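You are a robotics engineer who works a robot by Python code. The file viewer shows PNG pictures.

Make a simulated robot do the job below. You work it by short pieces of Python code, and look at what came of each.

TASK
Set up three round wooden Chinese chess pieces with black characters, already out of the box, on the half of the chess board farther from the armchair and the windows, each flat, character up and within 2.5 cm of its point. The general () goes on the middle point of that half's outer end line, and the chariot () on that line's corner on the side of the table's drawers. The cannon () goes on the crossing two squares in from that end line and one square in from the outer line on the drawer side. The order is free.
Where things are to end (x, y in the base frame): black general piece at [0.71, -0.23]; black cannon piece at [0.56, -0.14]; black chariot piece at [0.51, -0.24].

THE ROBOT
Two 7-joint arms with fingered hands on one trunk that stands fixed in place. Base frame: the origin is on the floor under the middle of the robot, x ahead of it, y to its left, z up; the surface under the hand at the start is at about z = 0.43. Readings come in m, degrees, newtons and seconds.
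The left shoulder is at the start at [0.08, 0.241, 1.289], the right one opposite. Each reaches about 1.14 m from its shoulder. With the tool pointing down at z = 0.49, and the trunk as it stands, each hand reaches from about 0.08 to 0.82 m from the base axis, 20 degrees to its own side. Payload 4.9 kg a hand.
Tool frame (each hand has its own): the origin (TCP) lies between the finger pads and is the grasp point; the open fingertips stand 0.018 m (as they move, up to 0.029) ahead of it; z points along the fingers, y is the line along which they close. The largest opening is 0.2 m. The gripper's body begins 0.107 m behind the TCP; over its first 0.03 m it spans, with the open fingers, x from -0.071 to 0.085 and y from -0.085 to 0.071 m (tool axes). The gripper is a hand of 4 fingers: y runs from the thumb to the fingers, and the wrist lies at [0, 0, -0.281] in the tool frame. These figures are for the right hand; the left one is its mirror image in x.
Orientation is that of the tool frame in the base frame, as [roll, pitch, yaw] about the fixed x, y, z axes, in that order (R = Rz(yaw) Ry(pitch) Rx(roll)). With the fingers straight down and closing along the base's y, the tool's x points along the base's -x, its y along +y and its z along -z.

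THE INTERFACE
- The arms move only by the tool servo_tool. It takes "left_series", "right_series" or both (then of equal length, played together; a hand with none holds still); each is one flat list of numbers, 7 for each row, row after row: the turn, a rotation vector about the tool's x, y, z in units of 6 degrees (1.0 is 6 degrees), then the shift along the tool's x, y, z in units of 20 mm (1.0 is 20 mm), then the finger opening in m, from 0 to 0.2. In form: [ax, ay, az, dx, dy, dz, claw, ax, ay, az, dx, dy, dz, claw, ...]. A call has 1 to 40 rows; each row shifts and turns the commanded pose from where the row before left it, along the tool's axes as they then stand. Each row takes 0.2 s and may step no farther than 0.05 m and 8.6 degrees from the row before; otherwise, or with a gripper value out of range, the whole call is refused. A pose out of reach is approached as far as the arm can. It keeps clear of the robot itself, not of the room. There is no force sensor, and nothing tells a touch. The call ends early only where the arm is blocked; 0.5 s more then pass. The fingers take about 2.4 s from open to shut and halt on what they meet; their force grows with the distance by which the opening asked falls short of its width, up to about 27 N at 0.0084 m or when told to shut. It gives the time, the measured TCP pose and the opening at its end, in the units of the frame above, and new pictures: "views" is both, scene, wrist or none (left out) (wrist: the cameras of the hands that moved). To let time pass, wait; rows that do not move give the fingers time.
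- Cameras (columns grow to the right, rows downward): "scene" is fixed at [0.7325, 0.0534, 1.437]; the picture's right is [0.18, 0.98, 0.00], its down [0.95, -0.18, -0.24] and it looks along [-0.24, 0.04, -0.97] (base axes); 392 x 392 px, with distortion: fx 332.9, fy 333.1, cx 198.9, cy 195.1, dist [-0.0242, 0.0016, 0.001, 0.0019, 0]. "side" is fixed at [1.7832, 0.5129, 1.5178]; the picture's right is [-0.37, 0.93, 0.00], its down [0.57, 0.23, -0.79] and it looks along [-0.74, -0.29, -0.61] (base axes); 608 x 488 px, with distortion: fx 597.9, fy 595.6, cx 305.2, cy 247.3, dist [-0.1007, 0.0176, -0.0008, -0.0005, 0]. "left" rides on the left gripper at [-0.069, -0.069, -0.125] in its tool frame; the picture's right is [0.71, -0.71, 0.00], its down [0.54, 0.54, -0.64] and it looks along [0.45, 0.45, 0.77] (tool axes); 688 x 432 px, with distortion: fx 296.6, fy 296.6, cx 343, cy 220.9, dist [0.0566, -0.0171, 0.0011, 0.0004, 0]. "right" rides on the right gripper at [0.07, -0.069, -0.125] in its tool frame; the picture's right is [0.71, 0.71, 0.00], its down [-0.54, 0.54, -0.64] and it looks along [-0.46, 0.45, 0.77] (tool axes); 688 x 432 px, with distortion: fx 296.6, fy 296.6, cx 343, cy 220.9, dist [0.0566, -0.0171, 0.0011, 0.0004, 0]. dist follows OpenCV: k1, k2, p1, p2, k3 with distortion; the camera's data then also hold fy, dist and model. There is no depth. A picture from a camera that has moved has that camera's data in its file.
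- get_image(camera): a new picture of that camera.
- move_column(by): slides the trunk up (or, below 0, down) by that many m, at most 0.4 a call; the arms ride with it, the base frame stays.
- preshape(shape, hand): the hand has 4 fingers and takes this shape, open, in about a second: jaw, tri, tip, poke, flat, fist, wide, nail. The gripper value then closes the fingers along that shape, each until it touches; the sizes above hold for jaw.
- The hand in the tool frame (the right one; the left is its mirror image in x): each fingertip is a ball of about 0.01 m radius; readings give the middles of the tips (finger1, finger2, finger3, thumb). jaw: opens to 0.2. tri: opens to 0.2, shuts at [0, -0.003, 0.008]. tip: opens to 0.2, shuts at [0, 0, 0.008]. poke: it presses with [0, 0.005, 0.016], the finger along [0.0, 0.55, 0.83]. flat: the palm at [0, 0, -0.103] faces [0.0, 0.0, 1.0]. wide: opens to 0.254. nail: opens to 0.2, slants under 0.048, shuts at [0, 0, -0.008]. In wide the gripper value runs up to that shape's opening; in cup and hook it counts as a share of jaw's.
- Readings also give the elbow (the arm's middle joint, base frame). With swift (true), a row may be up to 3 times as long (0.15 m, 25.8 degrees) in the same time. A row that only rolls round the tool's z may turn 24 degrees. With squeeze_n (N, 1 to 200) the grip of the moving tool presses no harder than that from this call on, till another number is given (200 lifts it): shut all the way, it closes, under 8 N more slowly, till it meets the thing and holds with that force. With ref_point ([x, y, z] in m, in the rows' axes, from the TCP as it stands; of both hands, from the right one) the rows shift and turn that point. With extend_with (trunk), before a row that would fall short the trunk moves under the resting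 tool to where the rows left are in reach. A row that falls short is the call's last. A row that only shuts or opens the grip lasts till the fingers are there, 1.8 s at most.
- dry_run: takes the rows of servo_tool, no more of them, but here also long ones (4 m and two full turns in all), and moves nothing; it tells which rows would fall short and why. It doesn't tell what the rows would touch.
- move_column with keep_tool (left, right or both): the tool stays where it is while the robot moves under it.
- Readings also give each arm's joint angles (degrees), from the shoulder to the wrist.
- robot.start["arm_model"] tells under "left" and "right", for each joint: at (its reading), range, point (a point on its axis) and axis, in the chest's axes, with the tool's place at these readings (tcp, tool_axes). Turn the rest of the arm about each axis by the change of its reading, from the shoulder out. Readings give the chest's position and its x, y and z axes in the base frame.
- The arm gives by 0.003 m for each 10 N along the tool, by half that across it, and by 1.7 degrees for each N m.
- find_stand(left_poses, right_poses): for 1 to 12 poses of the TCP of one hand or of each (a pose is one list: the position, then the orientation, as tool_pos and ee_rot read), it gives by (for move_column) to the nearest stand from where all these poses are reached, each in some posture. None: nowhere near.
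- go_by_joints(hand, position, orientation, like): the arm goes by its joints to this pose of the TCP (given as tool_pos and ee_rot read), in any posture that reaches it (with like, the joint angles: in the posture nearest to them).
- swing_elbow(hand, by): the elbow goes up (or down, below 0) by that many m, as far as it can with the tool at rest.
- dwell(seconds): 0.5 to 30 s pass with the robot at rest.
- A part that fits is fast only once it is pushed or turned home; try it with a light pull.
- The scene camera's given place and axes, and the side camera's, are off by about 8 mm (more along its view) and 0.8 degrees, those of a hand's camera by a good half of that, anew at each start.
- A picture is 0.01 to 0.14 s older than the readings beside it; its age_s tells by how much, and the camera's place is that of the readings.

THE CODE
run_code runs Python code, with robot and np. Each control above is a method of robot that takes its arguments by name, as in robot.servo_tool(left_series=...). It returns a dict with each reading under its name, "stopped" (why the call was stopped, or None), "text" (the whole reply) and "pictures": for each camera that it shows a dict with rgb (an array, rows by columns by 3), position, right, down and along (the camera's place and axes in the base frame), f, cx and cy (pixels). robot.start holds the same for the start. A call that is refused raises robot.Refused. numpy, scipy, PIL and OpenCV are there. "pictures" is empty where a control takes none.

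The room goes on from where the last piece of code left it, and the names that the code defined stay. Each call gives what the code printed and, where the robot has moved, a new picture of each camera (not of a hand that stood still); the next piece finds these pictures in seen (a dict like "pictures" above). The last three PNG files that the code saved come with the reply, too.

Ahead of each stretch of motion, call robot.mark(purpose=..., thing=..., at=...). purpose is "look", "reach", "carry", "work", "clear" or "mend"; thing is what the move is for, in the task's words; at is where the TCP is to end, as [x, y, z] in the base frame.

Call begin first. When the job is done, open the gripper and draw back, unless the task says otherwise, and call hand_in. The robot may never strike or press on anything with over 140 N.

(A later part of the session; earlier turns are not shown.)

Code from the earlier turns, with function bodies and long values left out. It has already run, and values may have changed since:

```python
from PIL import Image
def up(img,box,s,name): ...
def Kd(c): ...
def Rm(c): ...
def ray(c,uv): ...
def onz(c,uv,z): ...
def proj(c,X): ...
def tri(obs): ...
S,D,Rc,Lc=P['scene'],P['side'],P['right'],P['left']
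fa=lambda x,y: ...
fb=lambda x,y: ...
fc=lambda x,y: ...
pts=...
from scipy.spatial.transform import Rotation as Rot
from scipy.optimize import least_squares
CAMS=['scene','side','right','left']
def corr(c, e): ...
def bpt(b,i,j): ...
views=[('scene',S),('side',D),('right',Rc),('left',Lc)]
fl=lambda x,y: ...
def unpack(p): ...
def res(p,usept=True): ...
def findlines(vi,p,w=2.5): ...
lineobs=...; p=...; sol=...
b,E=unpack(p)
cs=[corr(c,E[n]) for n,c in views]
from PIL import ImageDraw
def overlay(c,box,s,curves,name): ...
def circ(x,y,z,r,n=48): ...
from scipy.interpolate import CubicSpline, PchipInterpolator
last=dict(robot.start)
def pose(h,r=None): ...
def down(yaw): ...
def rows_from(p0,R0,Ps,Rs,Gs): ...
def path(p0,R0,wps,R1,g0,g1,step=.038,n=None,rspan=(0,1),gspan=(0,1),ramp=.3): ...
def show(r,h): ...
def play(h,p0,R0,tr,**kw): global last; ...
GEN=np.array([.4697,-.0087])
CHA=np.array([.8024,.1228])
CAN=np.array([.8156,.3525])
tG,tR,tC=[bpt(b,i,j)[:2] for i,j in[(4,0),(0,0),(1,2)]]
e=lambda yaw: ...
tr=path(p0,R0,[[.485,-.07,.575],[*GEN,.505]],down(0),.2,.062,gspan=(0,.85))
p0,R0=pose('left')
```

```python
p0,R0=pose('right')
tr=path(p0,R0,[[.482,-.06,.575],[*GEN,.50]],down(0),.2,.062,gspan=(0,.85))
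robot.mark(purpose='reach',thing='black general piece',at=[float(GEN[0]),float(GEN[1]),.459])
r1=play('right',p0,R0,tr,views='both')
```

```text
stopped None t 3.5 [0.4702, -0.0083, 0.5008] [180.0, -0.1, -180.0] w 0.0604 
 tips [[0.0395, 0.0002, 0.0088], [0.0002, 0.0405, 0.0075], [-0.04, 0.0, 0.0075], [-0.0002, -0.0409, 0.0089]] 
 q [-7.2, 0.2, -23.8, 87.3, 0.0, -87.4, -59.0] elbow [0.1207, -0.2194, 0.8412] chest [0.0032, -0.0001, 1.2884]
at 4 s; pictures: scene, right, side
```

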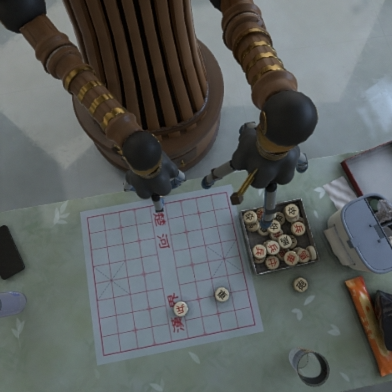

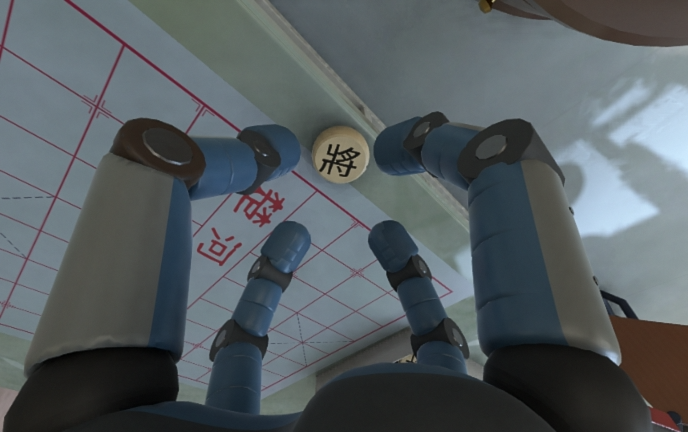

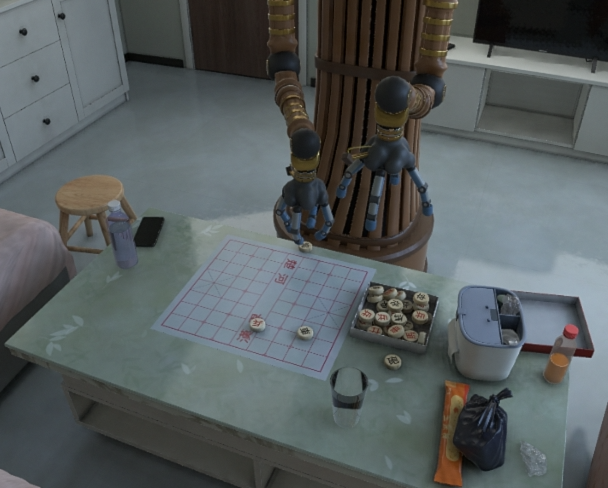

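```python
print({k:(v['position'],v['age_s']) for k,v in seen.items()})
views.append(('right',seen['right']))
def refit(ws=(6,3,2.5)):
    global p,lineobs,b,E,cs,sol
    p=np.r_[p,np.zeros(30+6*len(views)-len(p))]
    for w in ws:
        lineobs=[findlines(v,p,2.5 if v<2 else w+1) for v in range(len(views))];lineobs=[l for l in lineobs if len(l[1])]
        sol=least_squares(res,p,x_scale=.01,loss='soft_l1');p=sol.x
    b,E=unpack(p)
    cs=[corr(corr(c,E[n]),p[30+6*k:36+6*k]) if n in('left','right') else corr(c,E[n]) for k,(n,c) in enumerate(views)]
    print(b.round(4),sol.cost,[len(l[1]) for l in lineobs])
    for n in CAMS: print(n,(E[n][:3]*1000).round(1),np.degrees(E[n][3:]).round(2))
    print([np.std(((proj(cs[vi],bpt(b,I,J))-UV)*N).sum(1)).round(2) for vi,I,J,UV,N in lineobs])
    print('sd',np.sqrt(np.diag(np.linalg.inv(sol.jac.T@sol.jac)))[:3])
refit()
def tipsW(r,h):
    p0,R0=pose(h,r);return p0+R0.apply(r[h+'_fingertips'])
def sil(c,X,rad,n=40):
    v=X-c['position'];v/=np.linalg.norm(v);a=np.cross(v,[0,0,1.]);a/=np.linalg.norm(a);bb=np.cross(v,a)
    t=np.linspace(0,2*np.pi,n,endpoint=False);return X+rad*(np.cos(t)[:,None]*a+np.sin(t)[:,None]*bb)
c=cs[4]
G=onz(c,(341,159),b[2]+.0135);print(G)
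overlay(c,(230,95,450,295),5,[(sil(c,X,.01),'yellow') for X in tipsW(r1,'right')]+[(circ(*G,.0195),'red'),(circ(G[0],G[1],b[2],.0195),'lime')],'a.png')
overlay(cs[2],(180,240,510,340),4,[(sil(cs[2],X,.01),'yellow') for X in tipsW(robot.start,'right')],'b.png')
c=corr(seen['side'],E['side'])
overlay(c,(265,195,345,265),12,[(sil(c,X,.01),'yellow') for X in tipsW(r1,'right')],'c.png')
```

```text
{'scene': (array([0.7325, 0.0534, 1.437 ]), 0.058), 'right': (array([ 0.4021, -0.0771,  0.6262]), 0.036), 'left': (array([0.6094, 0.1615, 0.8284]), 0.024), 'side': (array([1.7832, 0.5129, 1.5178]), 0.118)}
[ 0.7065 -0.0204  0.4319  0.0079  0.0495  0.0481] 17.0666914809852 [267, 248, 223, 12, 106]
scene [ 3.1  5.  -0.2] [-0.52  0.62 -0.23]
side [-5.6  1.8 -1.4] [0.12 0.22 0.22]
right [ 1.9  0.2 -6.3] [-0.36 -0.23  0.55]
left [ 0.5 -0.9  4.3] [ 0.02 -0.04  0.08]
[np.float64(0.11), np.float64(0.09), np.float64(0.09), np.float64(0.21), np.float64(0.09)]
sd [0.00249255 0.00270567 0.00266273]
[ 0.46993947 -0.00859249  0.44538417]
at 4 s; pictures: a.png, b.png, c.png
```

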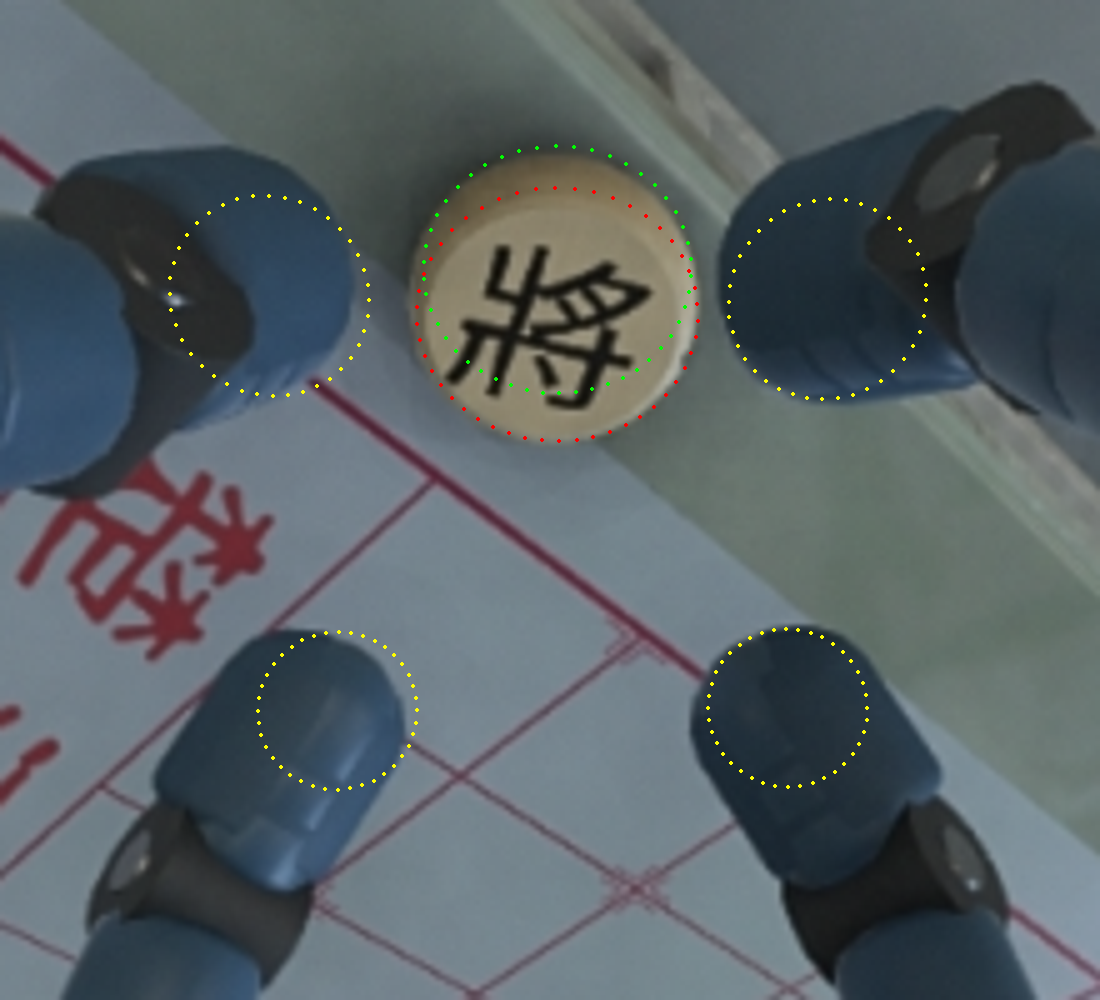

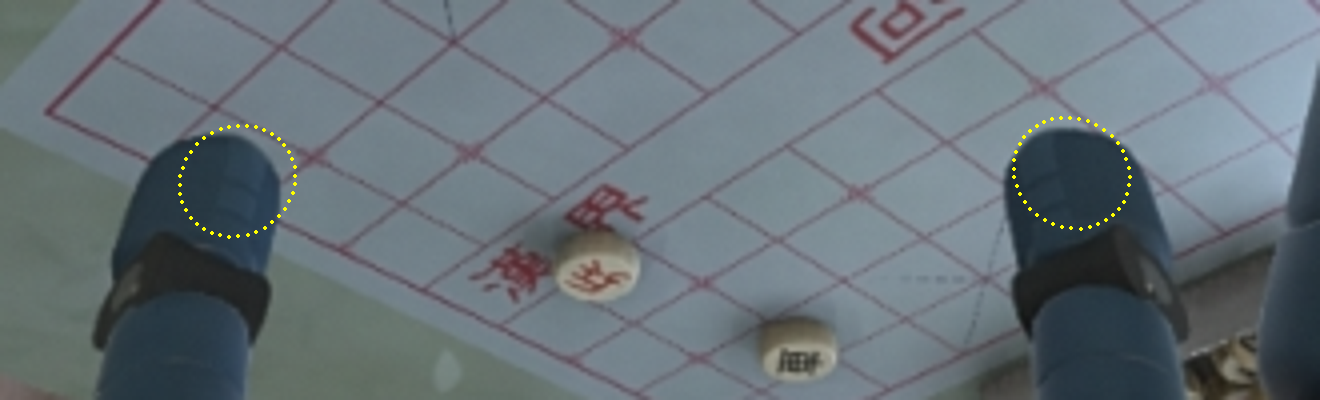

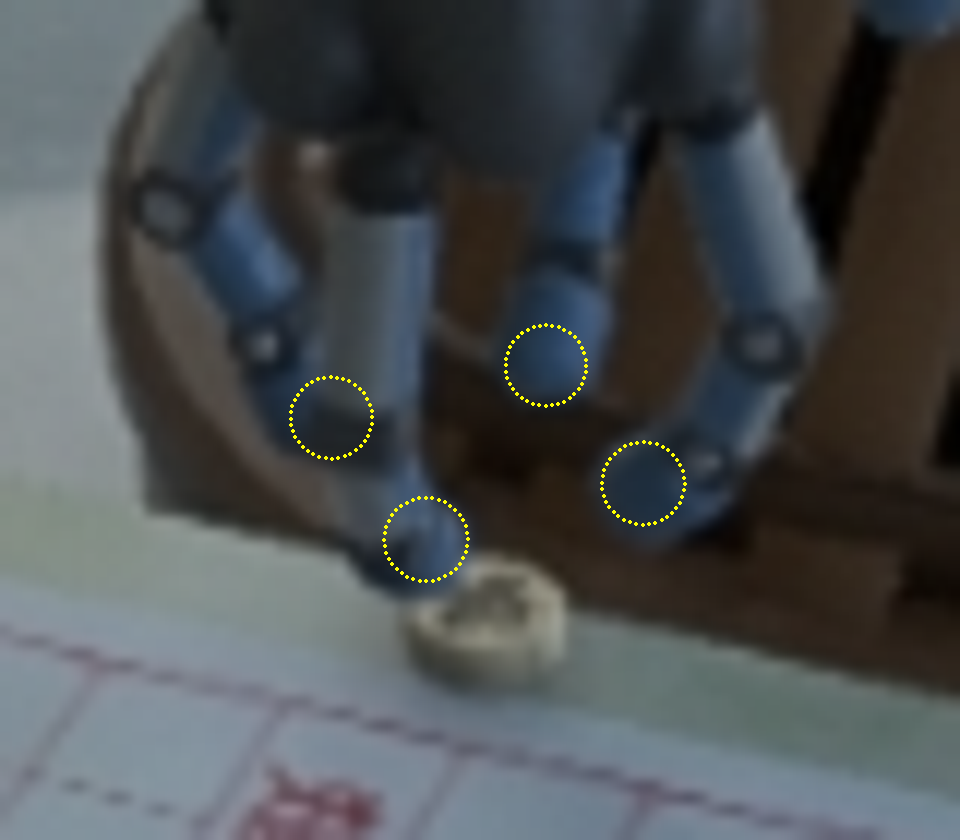

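```python
p0,R0=pose('right')
tr=path(p0,R0,[[.4692,-.0079,.4525]],down(0),.062,.062,n=6,ramp=.45)
r2=play('right',p0,R0,tr,views='both')
c=corr(r2['pictures']['right'],E['right'])
overlay(c,(230,115,450,315),5,[(sil(c,X,.01),'yellow') for X in tipsW(r2,'right')]+[(circ(*G,.0195),'red')],'a.png')
c=corr(r2['pictures']['side'],E['side'])
overlay(c,(265,205,345,275),12,[(sil(c,X,.01),'yellow') for X in tipsW(r2,'right')],'c.png')
```

```text
stopped None t 5.0 [0.4691, -0.0079, 0.4532] [180.0, -0.1, -180.0] w 0.0608 
 tips [[0.0395, 0.0002, 0.0088], [0.0002, 0.0405, 0.0075], [-0.04, 0.0, 0.0075], [-0.0002, -0.0409, 0.0089]] 
 q [-7.7, 1.4, -24.1, 79.3, 0.6, -80.6, -58.3] elbow [0.124, -0.216, 0.8465] chest [0.0032, -0.0001, 1.2884]
Traceback (most recent call last):
  File "code9", line 7, in <module>
    c=corr(r2['pictures']['side'],E['side'])
           ~~~~~~~~~~~~~~^^^^^^^^
KeyError: 'side'
at 5 s; pictures: scene, right, side, a.png
```

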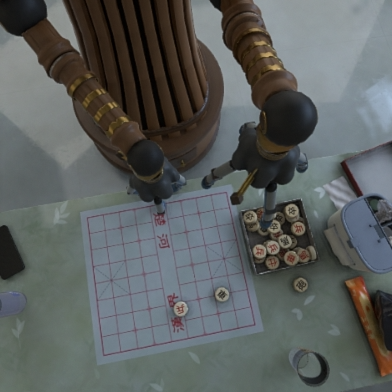

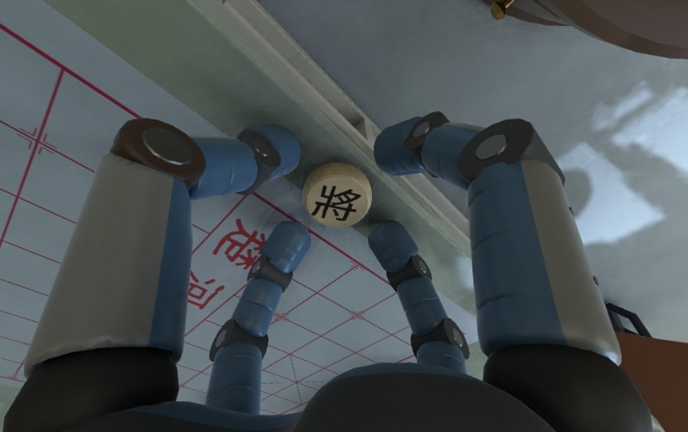

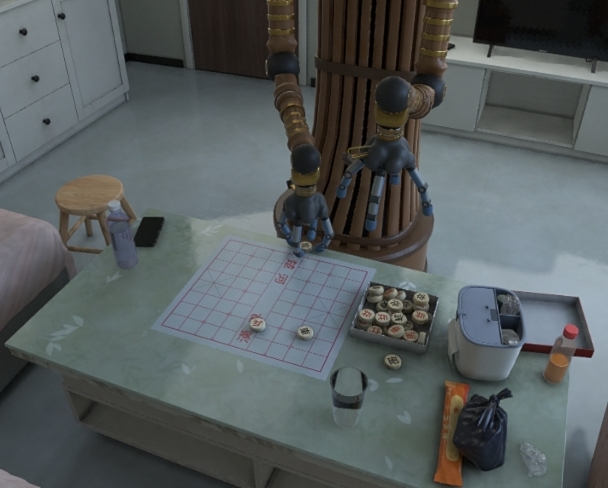

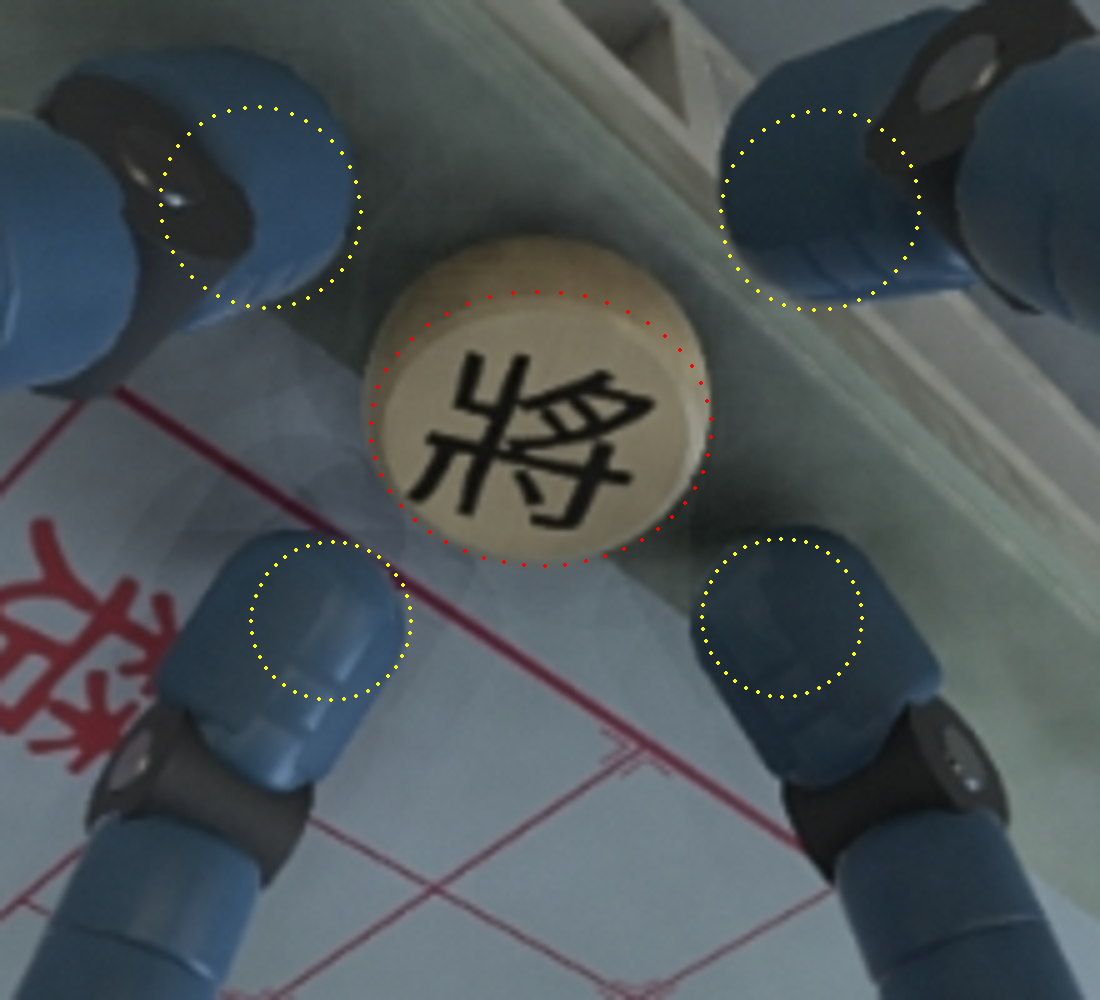

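```python
views.append(('right',seen['right']));refit((3,2.5))
c=corr(seen['side'],E['side'])
overlay(c,(275,215,335,275),16,[(sil(c,X,.01),'yellow') for X in tipsW(r2,'right')],'c.png')
c=cs[5]
overlay(c,(230,115,450,315),5,[(sil(c,X,.01),'yellow') for X in tipsW(r2,'right')]+[(circ(G[0],G[1],b[2]+.0135,.018),'red'),(circ(G[0],G[1],b[2]+.003,.0203),'lime')],'a.png')
print(tri([(cs[4],(341,159)),(cs[5],(336.5,202.2)),(cs[2],fc(909,191))]))
```

```text
[ 0.7064 -0.0205  0.4315  0.0081  0.0495  0.0482] 18.820068266136456 [267, 248, 224, 12, 108, 71]
scene [ 3.   4.9 -0.7] [-0.52  0.62 -0.24]
side [-5.7  2.1 -2.5] [0.13 0.22 0.22]
right [ 1.9  0.3 -6.8] [-0.32 -0.21  0.5 ]
left [ 0.6 -0.8  4.5] [ 0.01 -0.03  0.09]
[np.float64(0.11), np.float64(0.09), np.float64(0.08), np.float64(0.21), np.float64(0.09), np.float64(0.1)]
sd [0.00250163 0.00270421 0.00261446]
(array([ 0.46995263, -0.00892473,  0.44507155]), [array([-0.6,  0.2]), array([ 0.7, -0.5]), array([0. , 0.1])])
at 5 s; pictures: c.png, a.png
```

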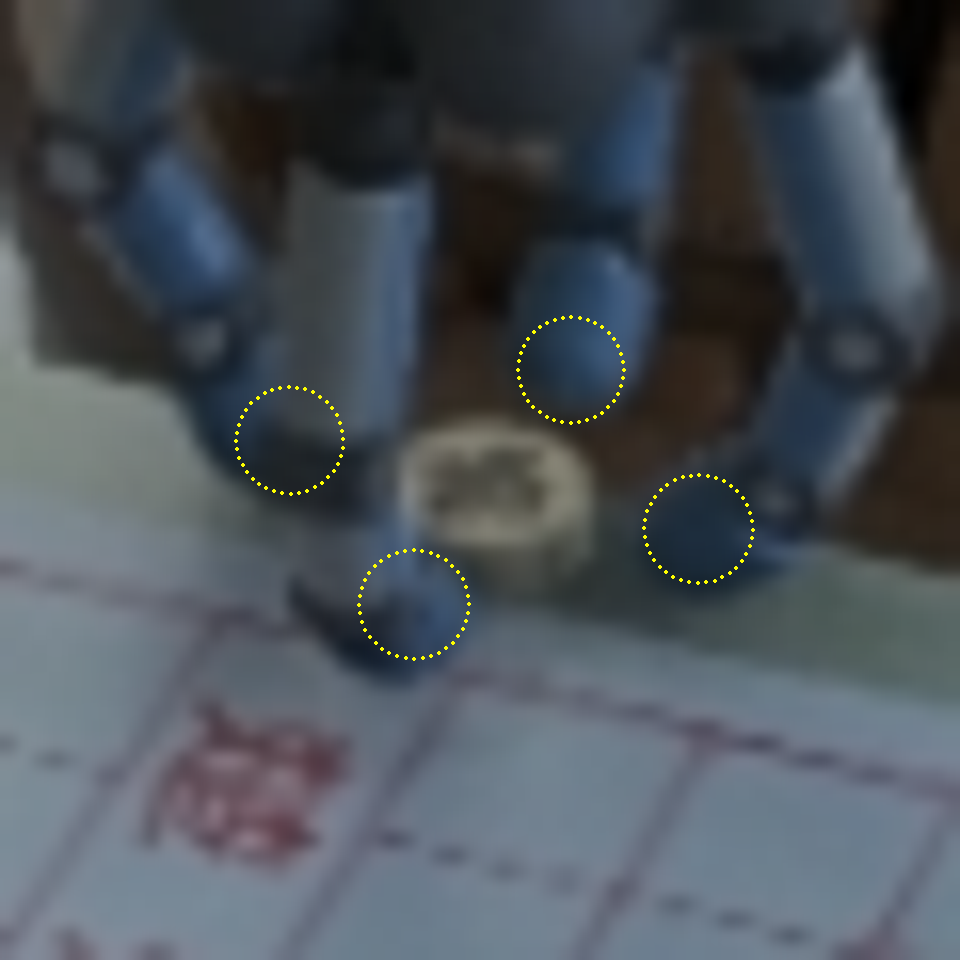

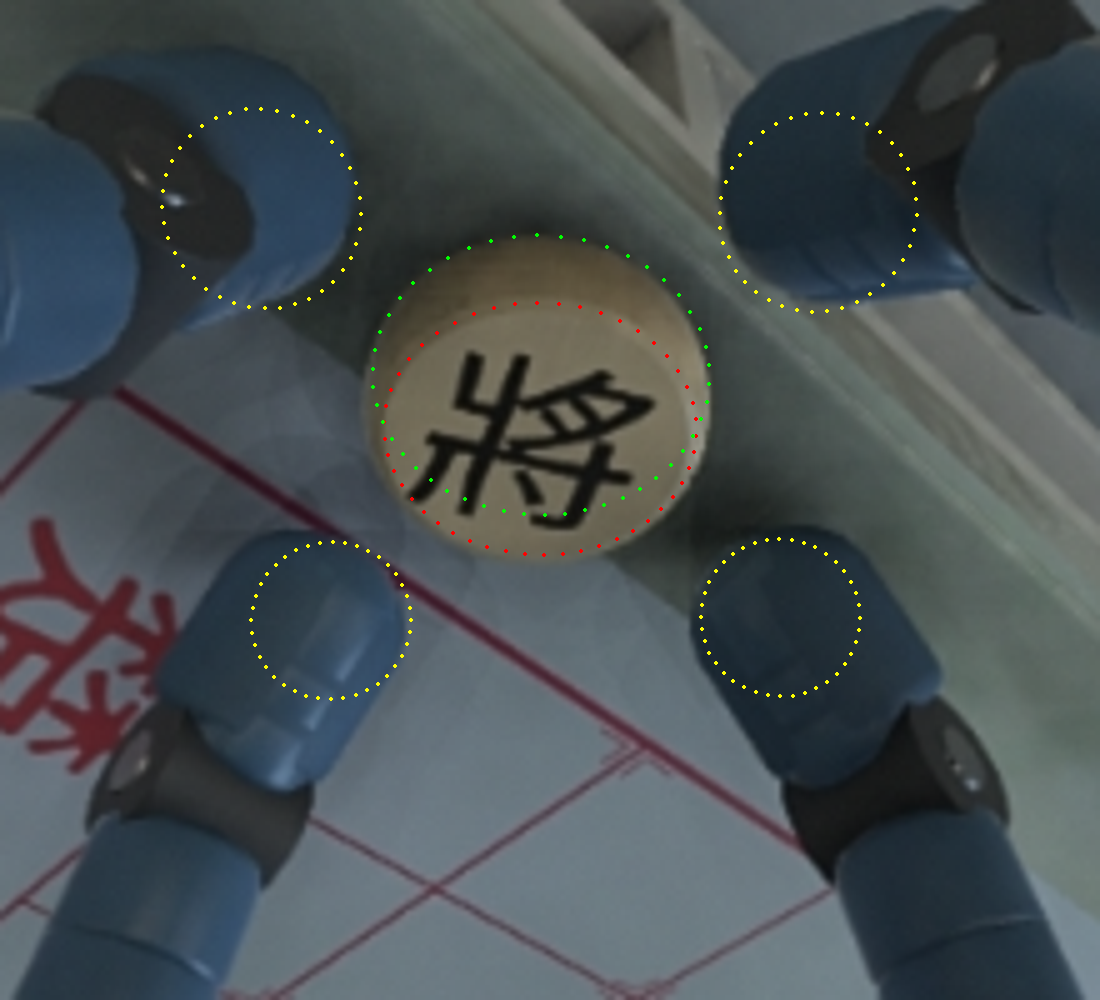

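```python
p0,R0=pose('right')
tr=path(p0,R0,[[p0[0],p0[1],.4500]],R0,.062,.062,n=2,ramp=.45)
r3=play('right',p0,R0,tr)
if r3['stopped'] is None:
    r4=robot.servo_tool(right_series=[0,0,0,0,0,0,0.0],squeeze_n=8);last=r4;show(r4,'right')
```

```text
stopped None t 5.7 [0.4685, -0.0066, 0.4504] [180.0, -0.1, -180.0] w 0.0605 
 tips [[0.0395, 0.0002, 0.0088], [0.0002, 0.0405, 0.0075], [-0.04, 0.0, 0.0075], [-0.0002, -0.0409, 0.0089]] 
 q [-7.7, 1.5, -24.1, 78.9, 0.6, -80.2, -58.3] elbow [0.124, -0.2194, 0.8426] chest [0.0032, -0.0001, 1.2884]
stopped None t 7.2 [0.4685, -0.0068, 0.4506] [180.0, -0.1, -180.0] w 0.0328 
 tips [[0.0268, 0.0001, 0.0074], [0.0002, 0.0278, 0.0085], [-0.0281, 0.0001, 0.0087], [-0.0007, -0.0268, 0.0087]] 
 q [-7.7, 1.4, -24.1, 78.9, 0.6, -80.2, -58.3] elbow [0.1242, -0.2203, 0.8437] chest [0.0032, -0.0001, 1.2884]
at 7 s; pictures: scene, right, side
```

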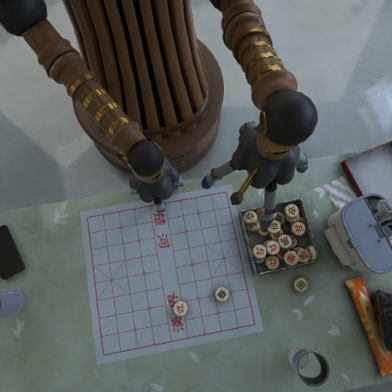

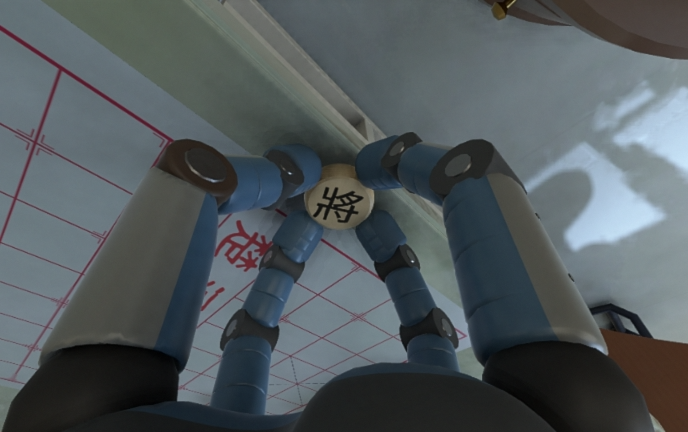

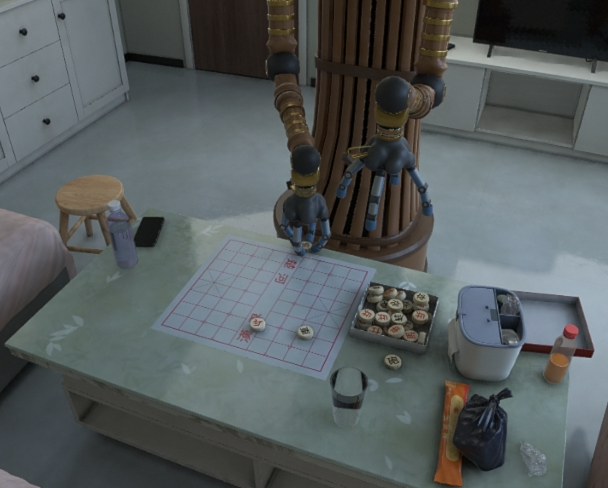

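```python
views.append(('right',seen['right']));refit((3,2.5))
c=cs[-1]
overlay(c,(270,130,410,270),8,[(sil(c,X,.01),'yellow') for X in tipsW(r4,'right')]+[(circ(G[0],G[1],b[2]+.0135,.018),'red'),(circ(G[0],G[1],b[2]+.003,.0203),'lime')],'a.png')
c=corr(seen['side'],E['side'])
overlay(c,(275,215,335,275),16,[(sil(c,X,.01),'yellow') for X in tipsW(r4,'right')],'c.png')
print(r4['text'])
```

```text
[ 0.7063 -0.0203  0.4313  0.0094  0.0495  0.0482] 22.548557195900983 [267, 248, 224, 12, 106, 71, 72]
scene [ 3.1  4.8 -0.5] [-0.51  0.61 -0.31]
side [-4.3  2.1 -2.3] [0.13 0.18 0.17]
right [ 1.5  0.4 -6.6] [-0.33 -0.16  0.44]
left [ 0.8 -0.8  4.7] [ 0.01 -0.01  0.08]
[np.float64(0.11), np.float64(0.09), np.float64(0.08), np.float64(0.21), np.float64(0.09), np.float64(0.09), np.float64(0.09)]
sd [0.00243997 0.00260628 0.00259301]
clock: 7.2
left_tool_pos: [0.5404, 0.2299, 0.7021]
left_ee_rot: [-179.9, -0.1, 179.9]
left_grip_width: 0.1997
left_shape: jaw
left_fingertips: [[-0.1106, 0.0005, 0.0078], [0.0003, 0.1102, 0.0087], [0.1098, -0.0001, 0.0083], [0.0003, -0.1103, 0.0081]]
left_joint angles: [0.0, 3.3, -1.4, 112.0, 0.1, -115.3, 91.4]
left_elbow: [0.1468, 0.2377, 0.842]
right_tool_pos: [0.4685, -0.0068, 0.4506]
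right_ee_rot: [180.0, -0.1, -180.0]
right_grip_width: 0.0328
right_shape: jaw
right_fingertips: [[0.0268, 0.0001, 0.0074], [0.0002, 0.0278, 0.0085], [-0.0281, 0.0001, 0.0087], [-0.0007, -0.0268, 0.0087]]
right_joint angles: [-7.7, 1.4, -24.1, 78.9, 0.6, -80.2, -58.3]
right_elbow: [0.1242, -0.2203, 0.8437]
right joints allow a turn about the tool's z of: [230.0, -110.0]
trunk travel left (down, up): [-0.307, 0.533]
chest position: [0.0032, -0.0001, 1.2884]
chest axes: [[1.0, 0.0, -0.0027], [0.0, 1.0, -0.0005], [0.0027, 0.0005, 1.0]]
at 7 s; pictures: a.png, c.png
```

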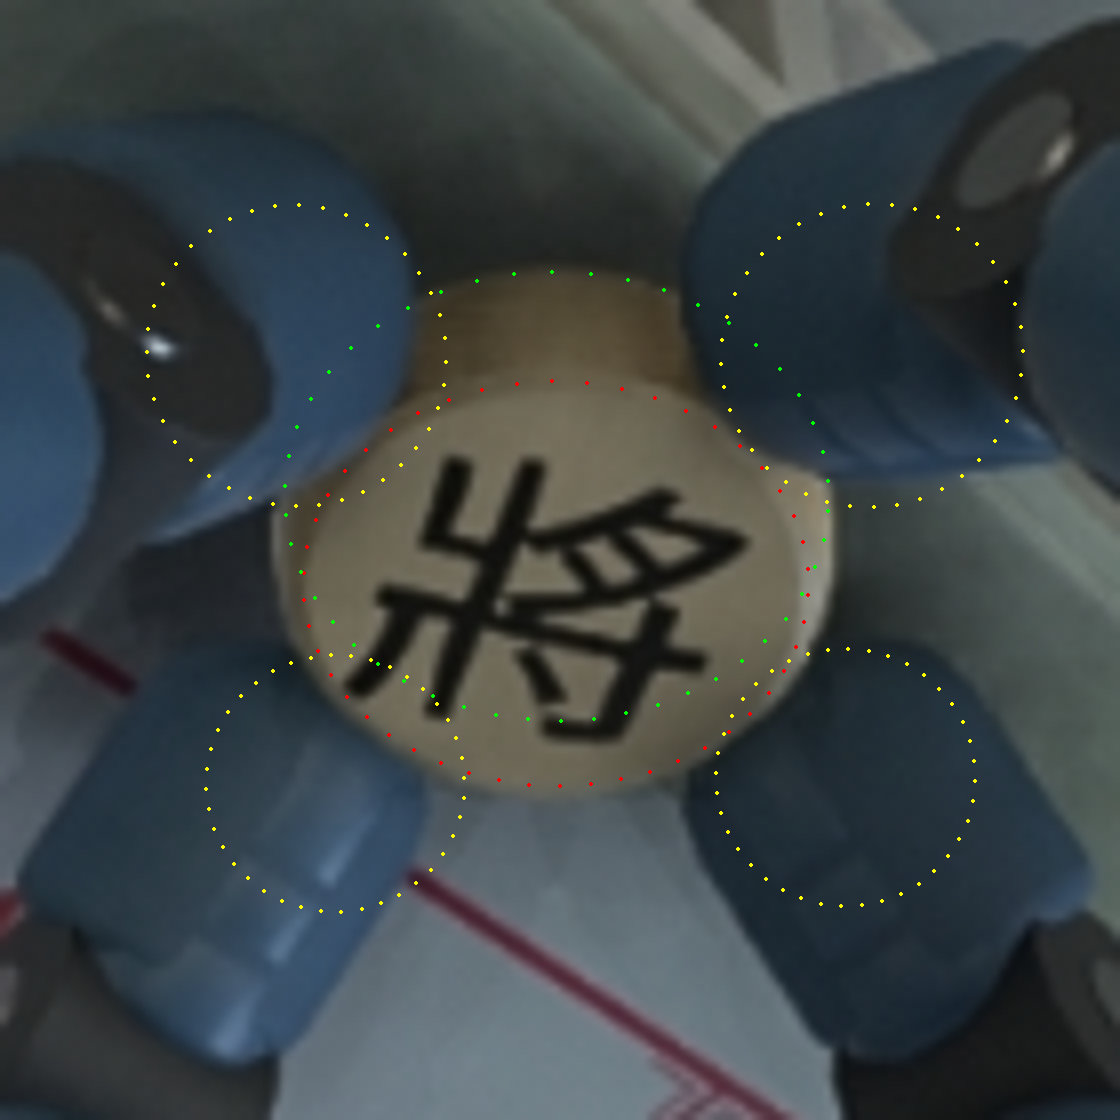

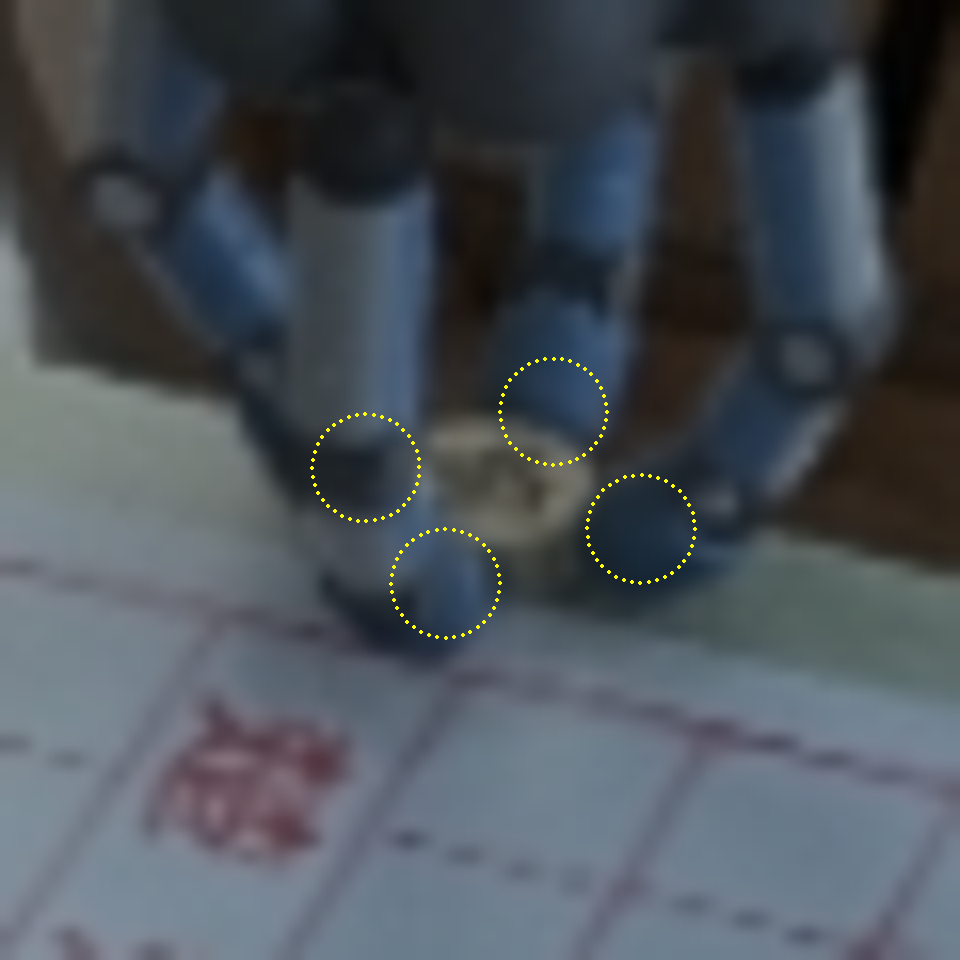

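```python
robot.mark(purpose='carry',thing='black general piece',at=[float(tG[0]),float(tG[1]),.451])
p0,R0=pose('right')
tr=path(p0,R0,[[p0[0],p0[1],.475]],R0,0,0,n=4,ramp=.3)
r5=play('right',p0,R0,tr,views='wrist')
up(r5['pictures']['right']['rgb'],(270,130,410,270),8,'a.png')
```

```text
stopped None t 8.4 [0.4685, -0.007, 0.4747] [180.0, -0.1, -180.0] w 0.0324 
 tips [[0.0268, 0.0001, 0.0074], [0.0002, 0.0278, 0.0085], [-0.0281, 0.0001, 0.0087], [-0.0007, -0.0268, 0.0087]] 
 q [-7.5, 0.6, -23.8, 83.3, 0.2, -83.7, -58.6] elbow [0.1197, -0.219, 0.841] chest [0.0032, -0.0001, 1.2884]
at 8 s; pictures: scene, right, side, a.png
```

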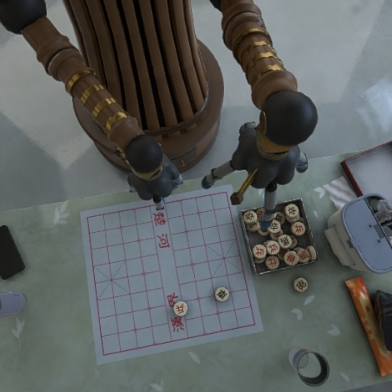

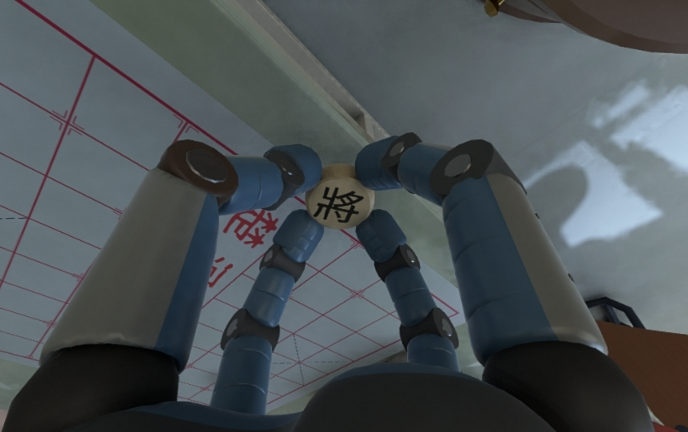

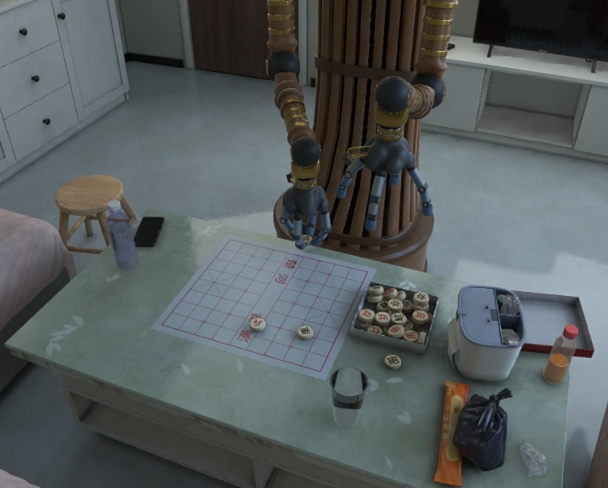

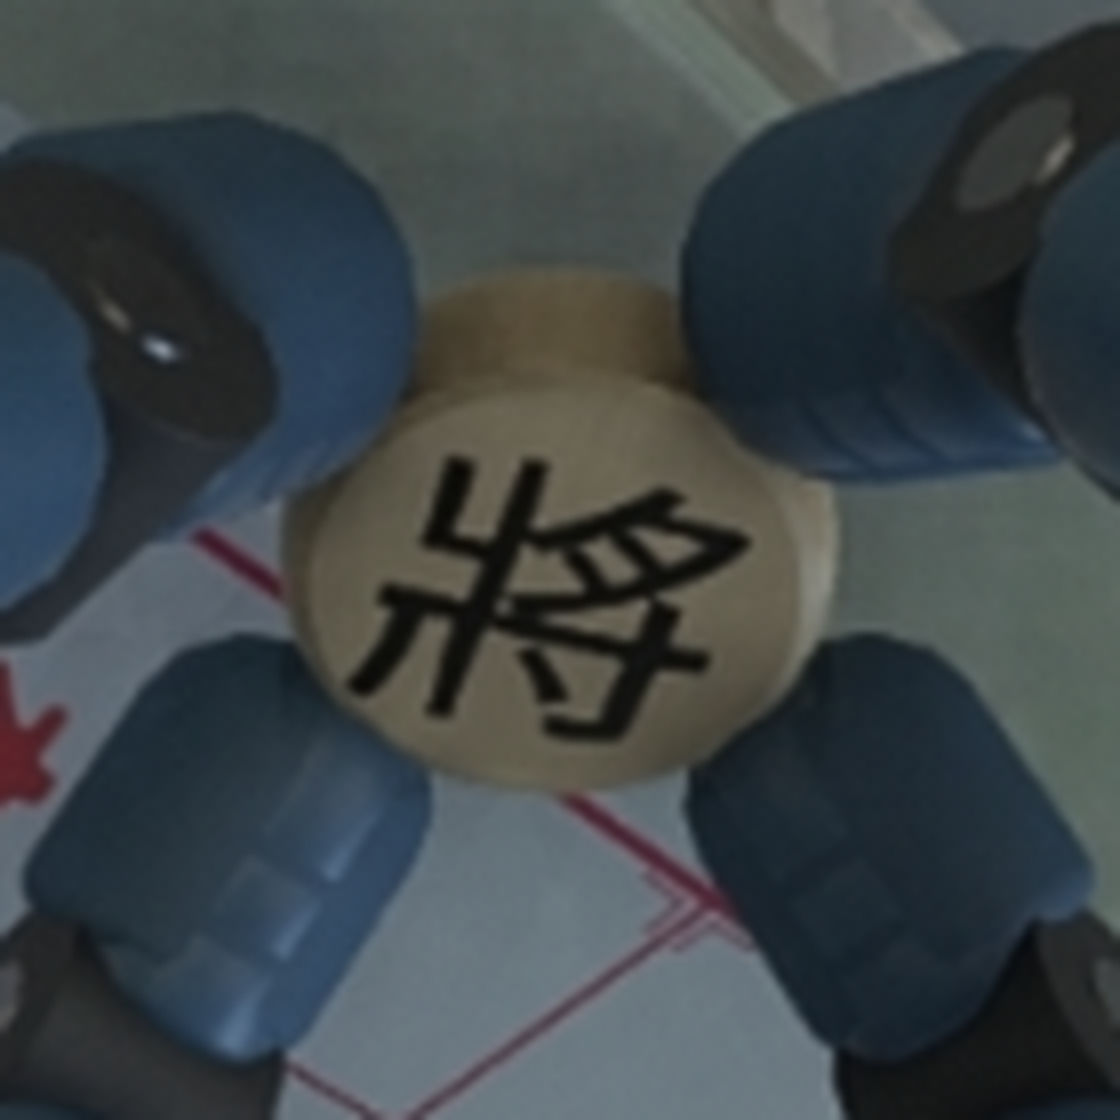

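```python
tG,tR,tC=[bpt(b,i,j)[:2] for i,j in[(4,0),(0,0),(1,2)]];print(tG,tR,tC)
p0,R0=pose('right')
d=np.r_[tG,0]-np.r_[p0[:2],0];u=d/np.linalg.norm(d)
tr=path(p0,R0,[p0+u*.03+[0,0,.022],np.r_[(p0[:2]+tG)/2,.51],np.r_[tG,.495]-u*.025,np.r_[tG,.468]],down(0),0,0,step=.036)
t2=path(tr[0][-1],tr[1][-1],[np.r_[tG,.451]],down(0),0,0,n=4,ramp=.4)
tr=[a+bb for a,bb in zip(tr,t2)]
print(len(tr[0]))
r6=play('right',p0,R0,tr)
```

```text
[ 0.7083233  -0.23716196] [ 0.51032465 -0.23901873] [ 0.55892058 -0.1421837 ]
19
stopped None t 12.5 [0.7089, -0.2385, 0.4495] [180.0, 0.3, -179.9] w 0.0324 
 tips [[0.0268, 0.0001, 0.0074], [0.0002, 0.0278, 0.0085], [-0.0281, 0.0001, 0.0087], [-0.0007, -0.0268, 0.0087]] 
 q [5.3, 29.2, -12.6, 40.6, 6.5, -68.9, -86.7] elbow [0.3346, -0.2542, 0.9188] chest [0.0051, -0.0014, 1.2883]
at 13 s; pictures: scene, right, side
```

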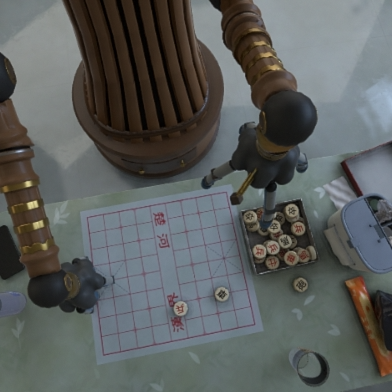

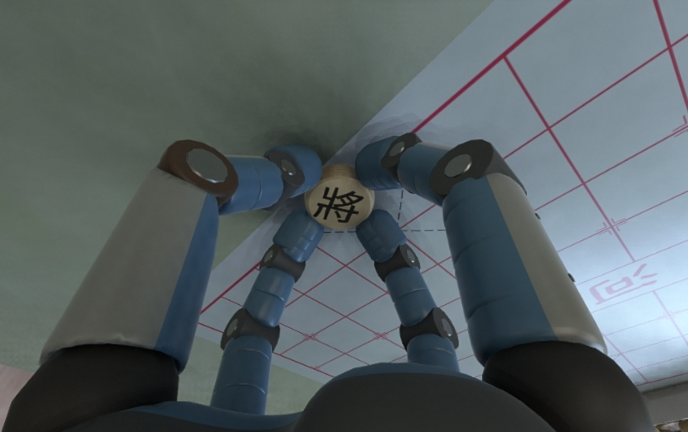

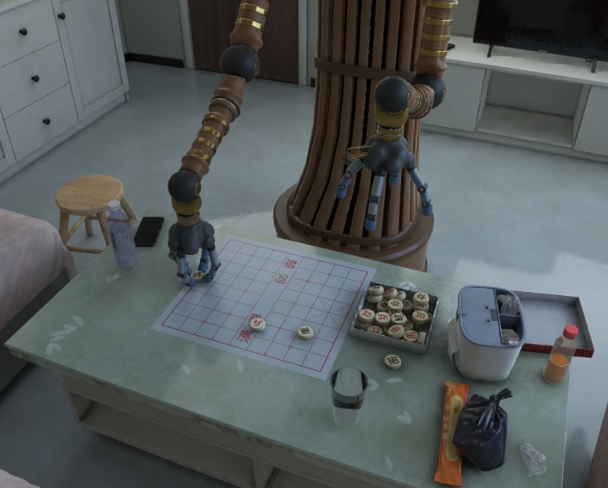

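```python
print('bottle top',onz(cs[1],(115,206),.62),onz(cs[1],(115,206),.66))
park=np.array([.45,-.54,.72])
p0,R0=pose('right')
tr=path(p0,R0,[p0+[0,0,.035],[.67,-.25,.55],[.55,-.34,.65],park],down(0),.06,.06,step=.044,ramp=.25)
dr=robot.dry_run(right_series=rows_from(p0,R0,*tr))['text'];print(len(tr[0]),dr)
print(np.array(tr[0]).round(3)[:5])
if dr.startswith('every row'):
    robot.mark(purpose='clear',thing='black general piece',at=[float(x) for x in park])
    r=robot.servo_tool(right_series=[0,0,0,0,0,0,.06]);last=r;show(r,'right')
    if r['right_grip_width']>.052:
        p0,R0=pose('right')
        tr=path(p0,R0,[p0+[0,0,.035],[.67,-.25,.55],[.55,-.34,.65],park],down(0),.06,.06,step=.044,ramp=.25)
        r7=play('right',p0,R0,tr)
```

```text
bottle top [ 0.71035958 -0.47579181  0.62      ] [ 0.75837114 -0.43185798  0.66      ]
17 every row is in reach
right fingertips at the last pose, as now bent (base frame): [[0.422, -0.539, 0.714], [0.449, -0.511, 0.713], [0.477, -0.539, 0.713], [0.449, -0.565, 0.713]]
[[ 0.709 -0.238  0.456]
 [ 0.709 -0.238  0.471]
 [ 0.707 -0.239  0.496]
 [ 0.69  -0.244  0.526]
 [ 0.664 -0.252  0.557]]
stopped None t 13.9 [0.7089, -0.2388, 0.4497] [180.0, 0.3, -179.9] w 0.0584 
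 tips [[0.04, 0.0, 0.008], [0.0002, 0.039, 0.0082], [-0.0397, -0.0002, 0.0088], [0.0003, -0.0388, 0.0076]] 
 q [5.3, 29.2, -12.6, 40.7, 6.5, -68.9, -86.7] elbow [0.3311, -0.2561, 0.9203] chest [0.005, -0.0014, 1.2883]
stopped None t 21.1 [0.4503, -0.5382, 0.7194] [179.9, 0.3, -179.9] w 0.0589 
 tips [[0.04, 0.0, 0.008], [0.0002, 0.039, 0.0082], [-0.04, -0.0004, 0.0072], [0.0006, -0.0396, 0.0085]] 
 q [92.3, 78.8, -120.8, 112.0, 66.2, -66.6, -62.3] elbow [0.0968, -0.6774, 1.1798] chest [0.004, -0.0022, 1.288]
at 21 s; pictures: scene, right, side
```

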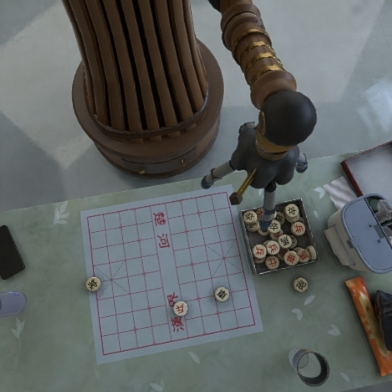

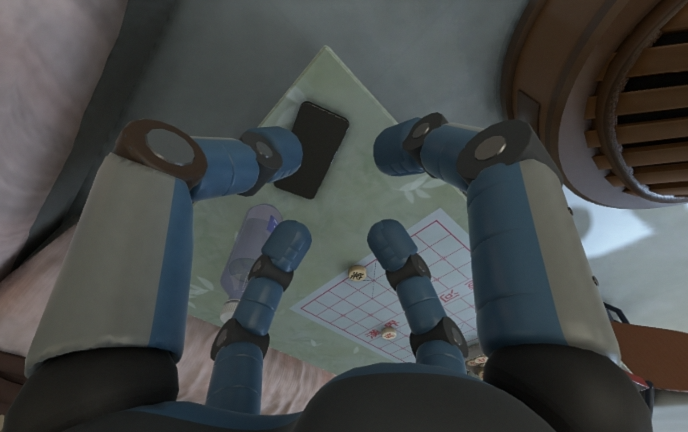

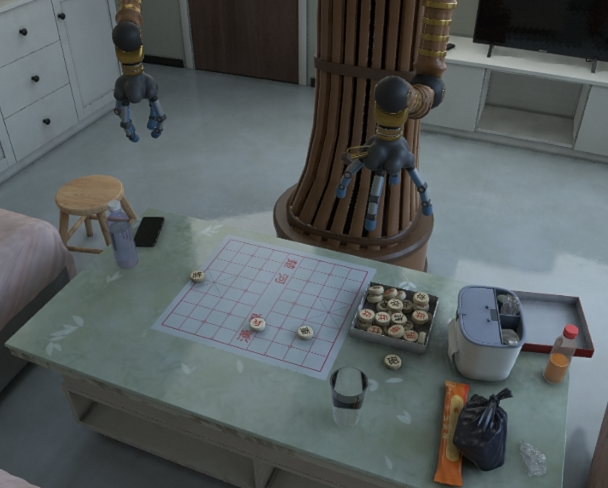

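```python
for k in['gen','char','sold','can']:
    o=[(cs[[n for n,(nm,cc) in enumerate(views) if cc is c][0]],uv) for c,uv in pts[k]]
    X,r=tri(o);print(k,X.round(4),r)
    if k=='char':CHA=X[:2]
    if k=='can':CAN=X[:2]
print(robot.find_stand(left_poses=[[*map(float,q),z,*map(float,e(-45))] for q in(CHA,CAN,tR,tC) for z in(.45,.52)])['text'])
p0,R0=pose('left')
tr=path(p0,R0,[[*CHA,.67]],down(-45),.2,.062,step=.04,gspan=(0,1))
print(len(tr[0]),robot.dry_run(left_series=rows_from(p0,R0,*tr))['text'])
# the same heights relative to the shoulder as after lowering by 0.17
Ps=[np.r_[CHA,.67],np.r_[CHA,.62],np.r_[CHA,.67],np.r_[tR,.67],np.r_[tR,.62],np.r_[tR,.70],np.r_[CAN,.70],np.r_[CAN,.62],np.r_[CAN,.70],np.r_[tC,.68],np.r_[tC,.62]]
print(robot.dry_run(left_series=rows_from(p0,R0,Ps,[down(-45)]*len(Ps),[.06]*len(Ps)))['text'])
```

```text
gen [ 0.47   -0.0082  0.4445] [array([-0.2, -0.1]), array([0. , 0.2]), array([0.1, 0.4])]
char [0.8036 0.1218 0.4442] [array([0.1, 0. ]), array([-0.1, -0.1]), array([-0. , -0.1])]
sold [ 0.8216 -0.0016  0.4445] [array([-0.3, -0.2]), array([0.1, 0.3]), array([0.1, 0.4])]
can [0.818  0.3515 0.4454] [array([ 0., -0.]), array([-0.,  0.])]
by: -0.3
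11 every row is in reach
left fingertips at the last pose, as now bent (base frame): [[0.881, 0.046, 0.663], [0.881, 0.202, 0.663], [0.725, 0.202, 0.663], [0.725, 0.046, 0.663]]
every row is in reach
left fingertips at the last pose, as now bent (base frame): [[0.637, -0.218, 0.613], [0.636, -0.063, 0.613], [0.481, -0.063, 0.613], [0.481, -0.218, 0.613]]
at 21 s; pictures: scene, side
```

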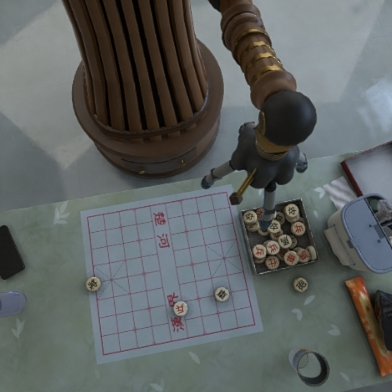

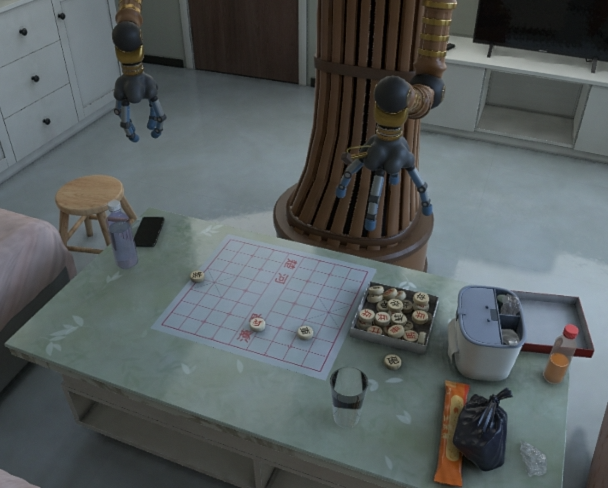

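```python
p0,R0=pose('left')
tr=path(p0,R0,[[*CHA,.67]],down(-45),.2,.062,step=.04,gspan=(0,1))
robot.mark(purpose='reach',thing='black chariot piece',at=[float(CHA[0]),float(CHA[1]),.45])
r8=play('left',p0,R0,tr)
if r8['stopped'] is None and np.linalg.norm(np.array(r8['left_tool_pos'])-[*CHA,.67])<.01:
    r9=robot.move_column(by=-.17);last=r9;show(r9,'left');show(r9,'right')
```

```text
stopped None t 23.8 [0.8041, 0.1234, 0.6719] [-179.7, -0.2, 135.1] w 0.0699 
 tips [[-0.0421, 0.0, 0.0066], [-0.0001, 0.0424, 0.007], [0.0424, 0.0001, 0.0063], [0.0005, -0.0447, 0.0078]] 
 q [-5.0, 39.6, -8.7, 54.6, 5.7, -93.8, 57.2] elbow [0.3944, 0.206, 0.9702] chest [0.0037, -0.0023, 1.2871]
stopped None t 26.4 [0.803, 0.1229, 0.501] [-180.0, -0.1, 135.1] w 0.0623 
 tips [[-0.0396, 0.0002, 0.0086], [0.0003, 0.0406, 0.008], [0.0401, 0.0001, 0.0082], [-0.0001, -0.0408, 0.0081]] 
 q [-4.5, 39.4, -9.7, 54.5, 6.2, -93.3, 57.5] elbow [0.395, 0.2085, 0.7992] chest [0.0045, -0.0028, 1.1205]
stopped None t 26.4 [0.4487, -0.5384, 0.5511] [179.9, 0.4, -179.9] w 0.0589 
 tips [[0.04, 0.0, 0.008], [0.0002, 0.039, 0.0082], [-0.04, -0.0004, 0.0072], [0.0006, -0.0396, 0.0085]] 
 q [92.5, 78.7, -120.8, 112.1, 65.9, -66.6, -62.3] elbow [0.0976, -0.6786, 1.0097] chest [0.0045, -0.0028, 1.1205]
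at 26 s; pictures: scene, right, left, side
```

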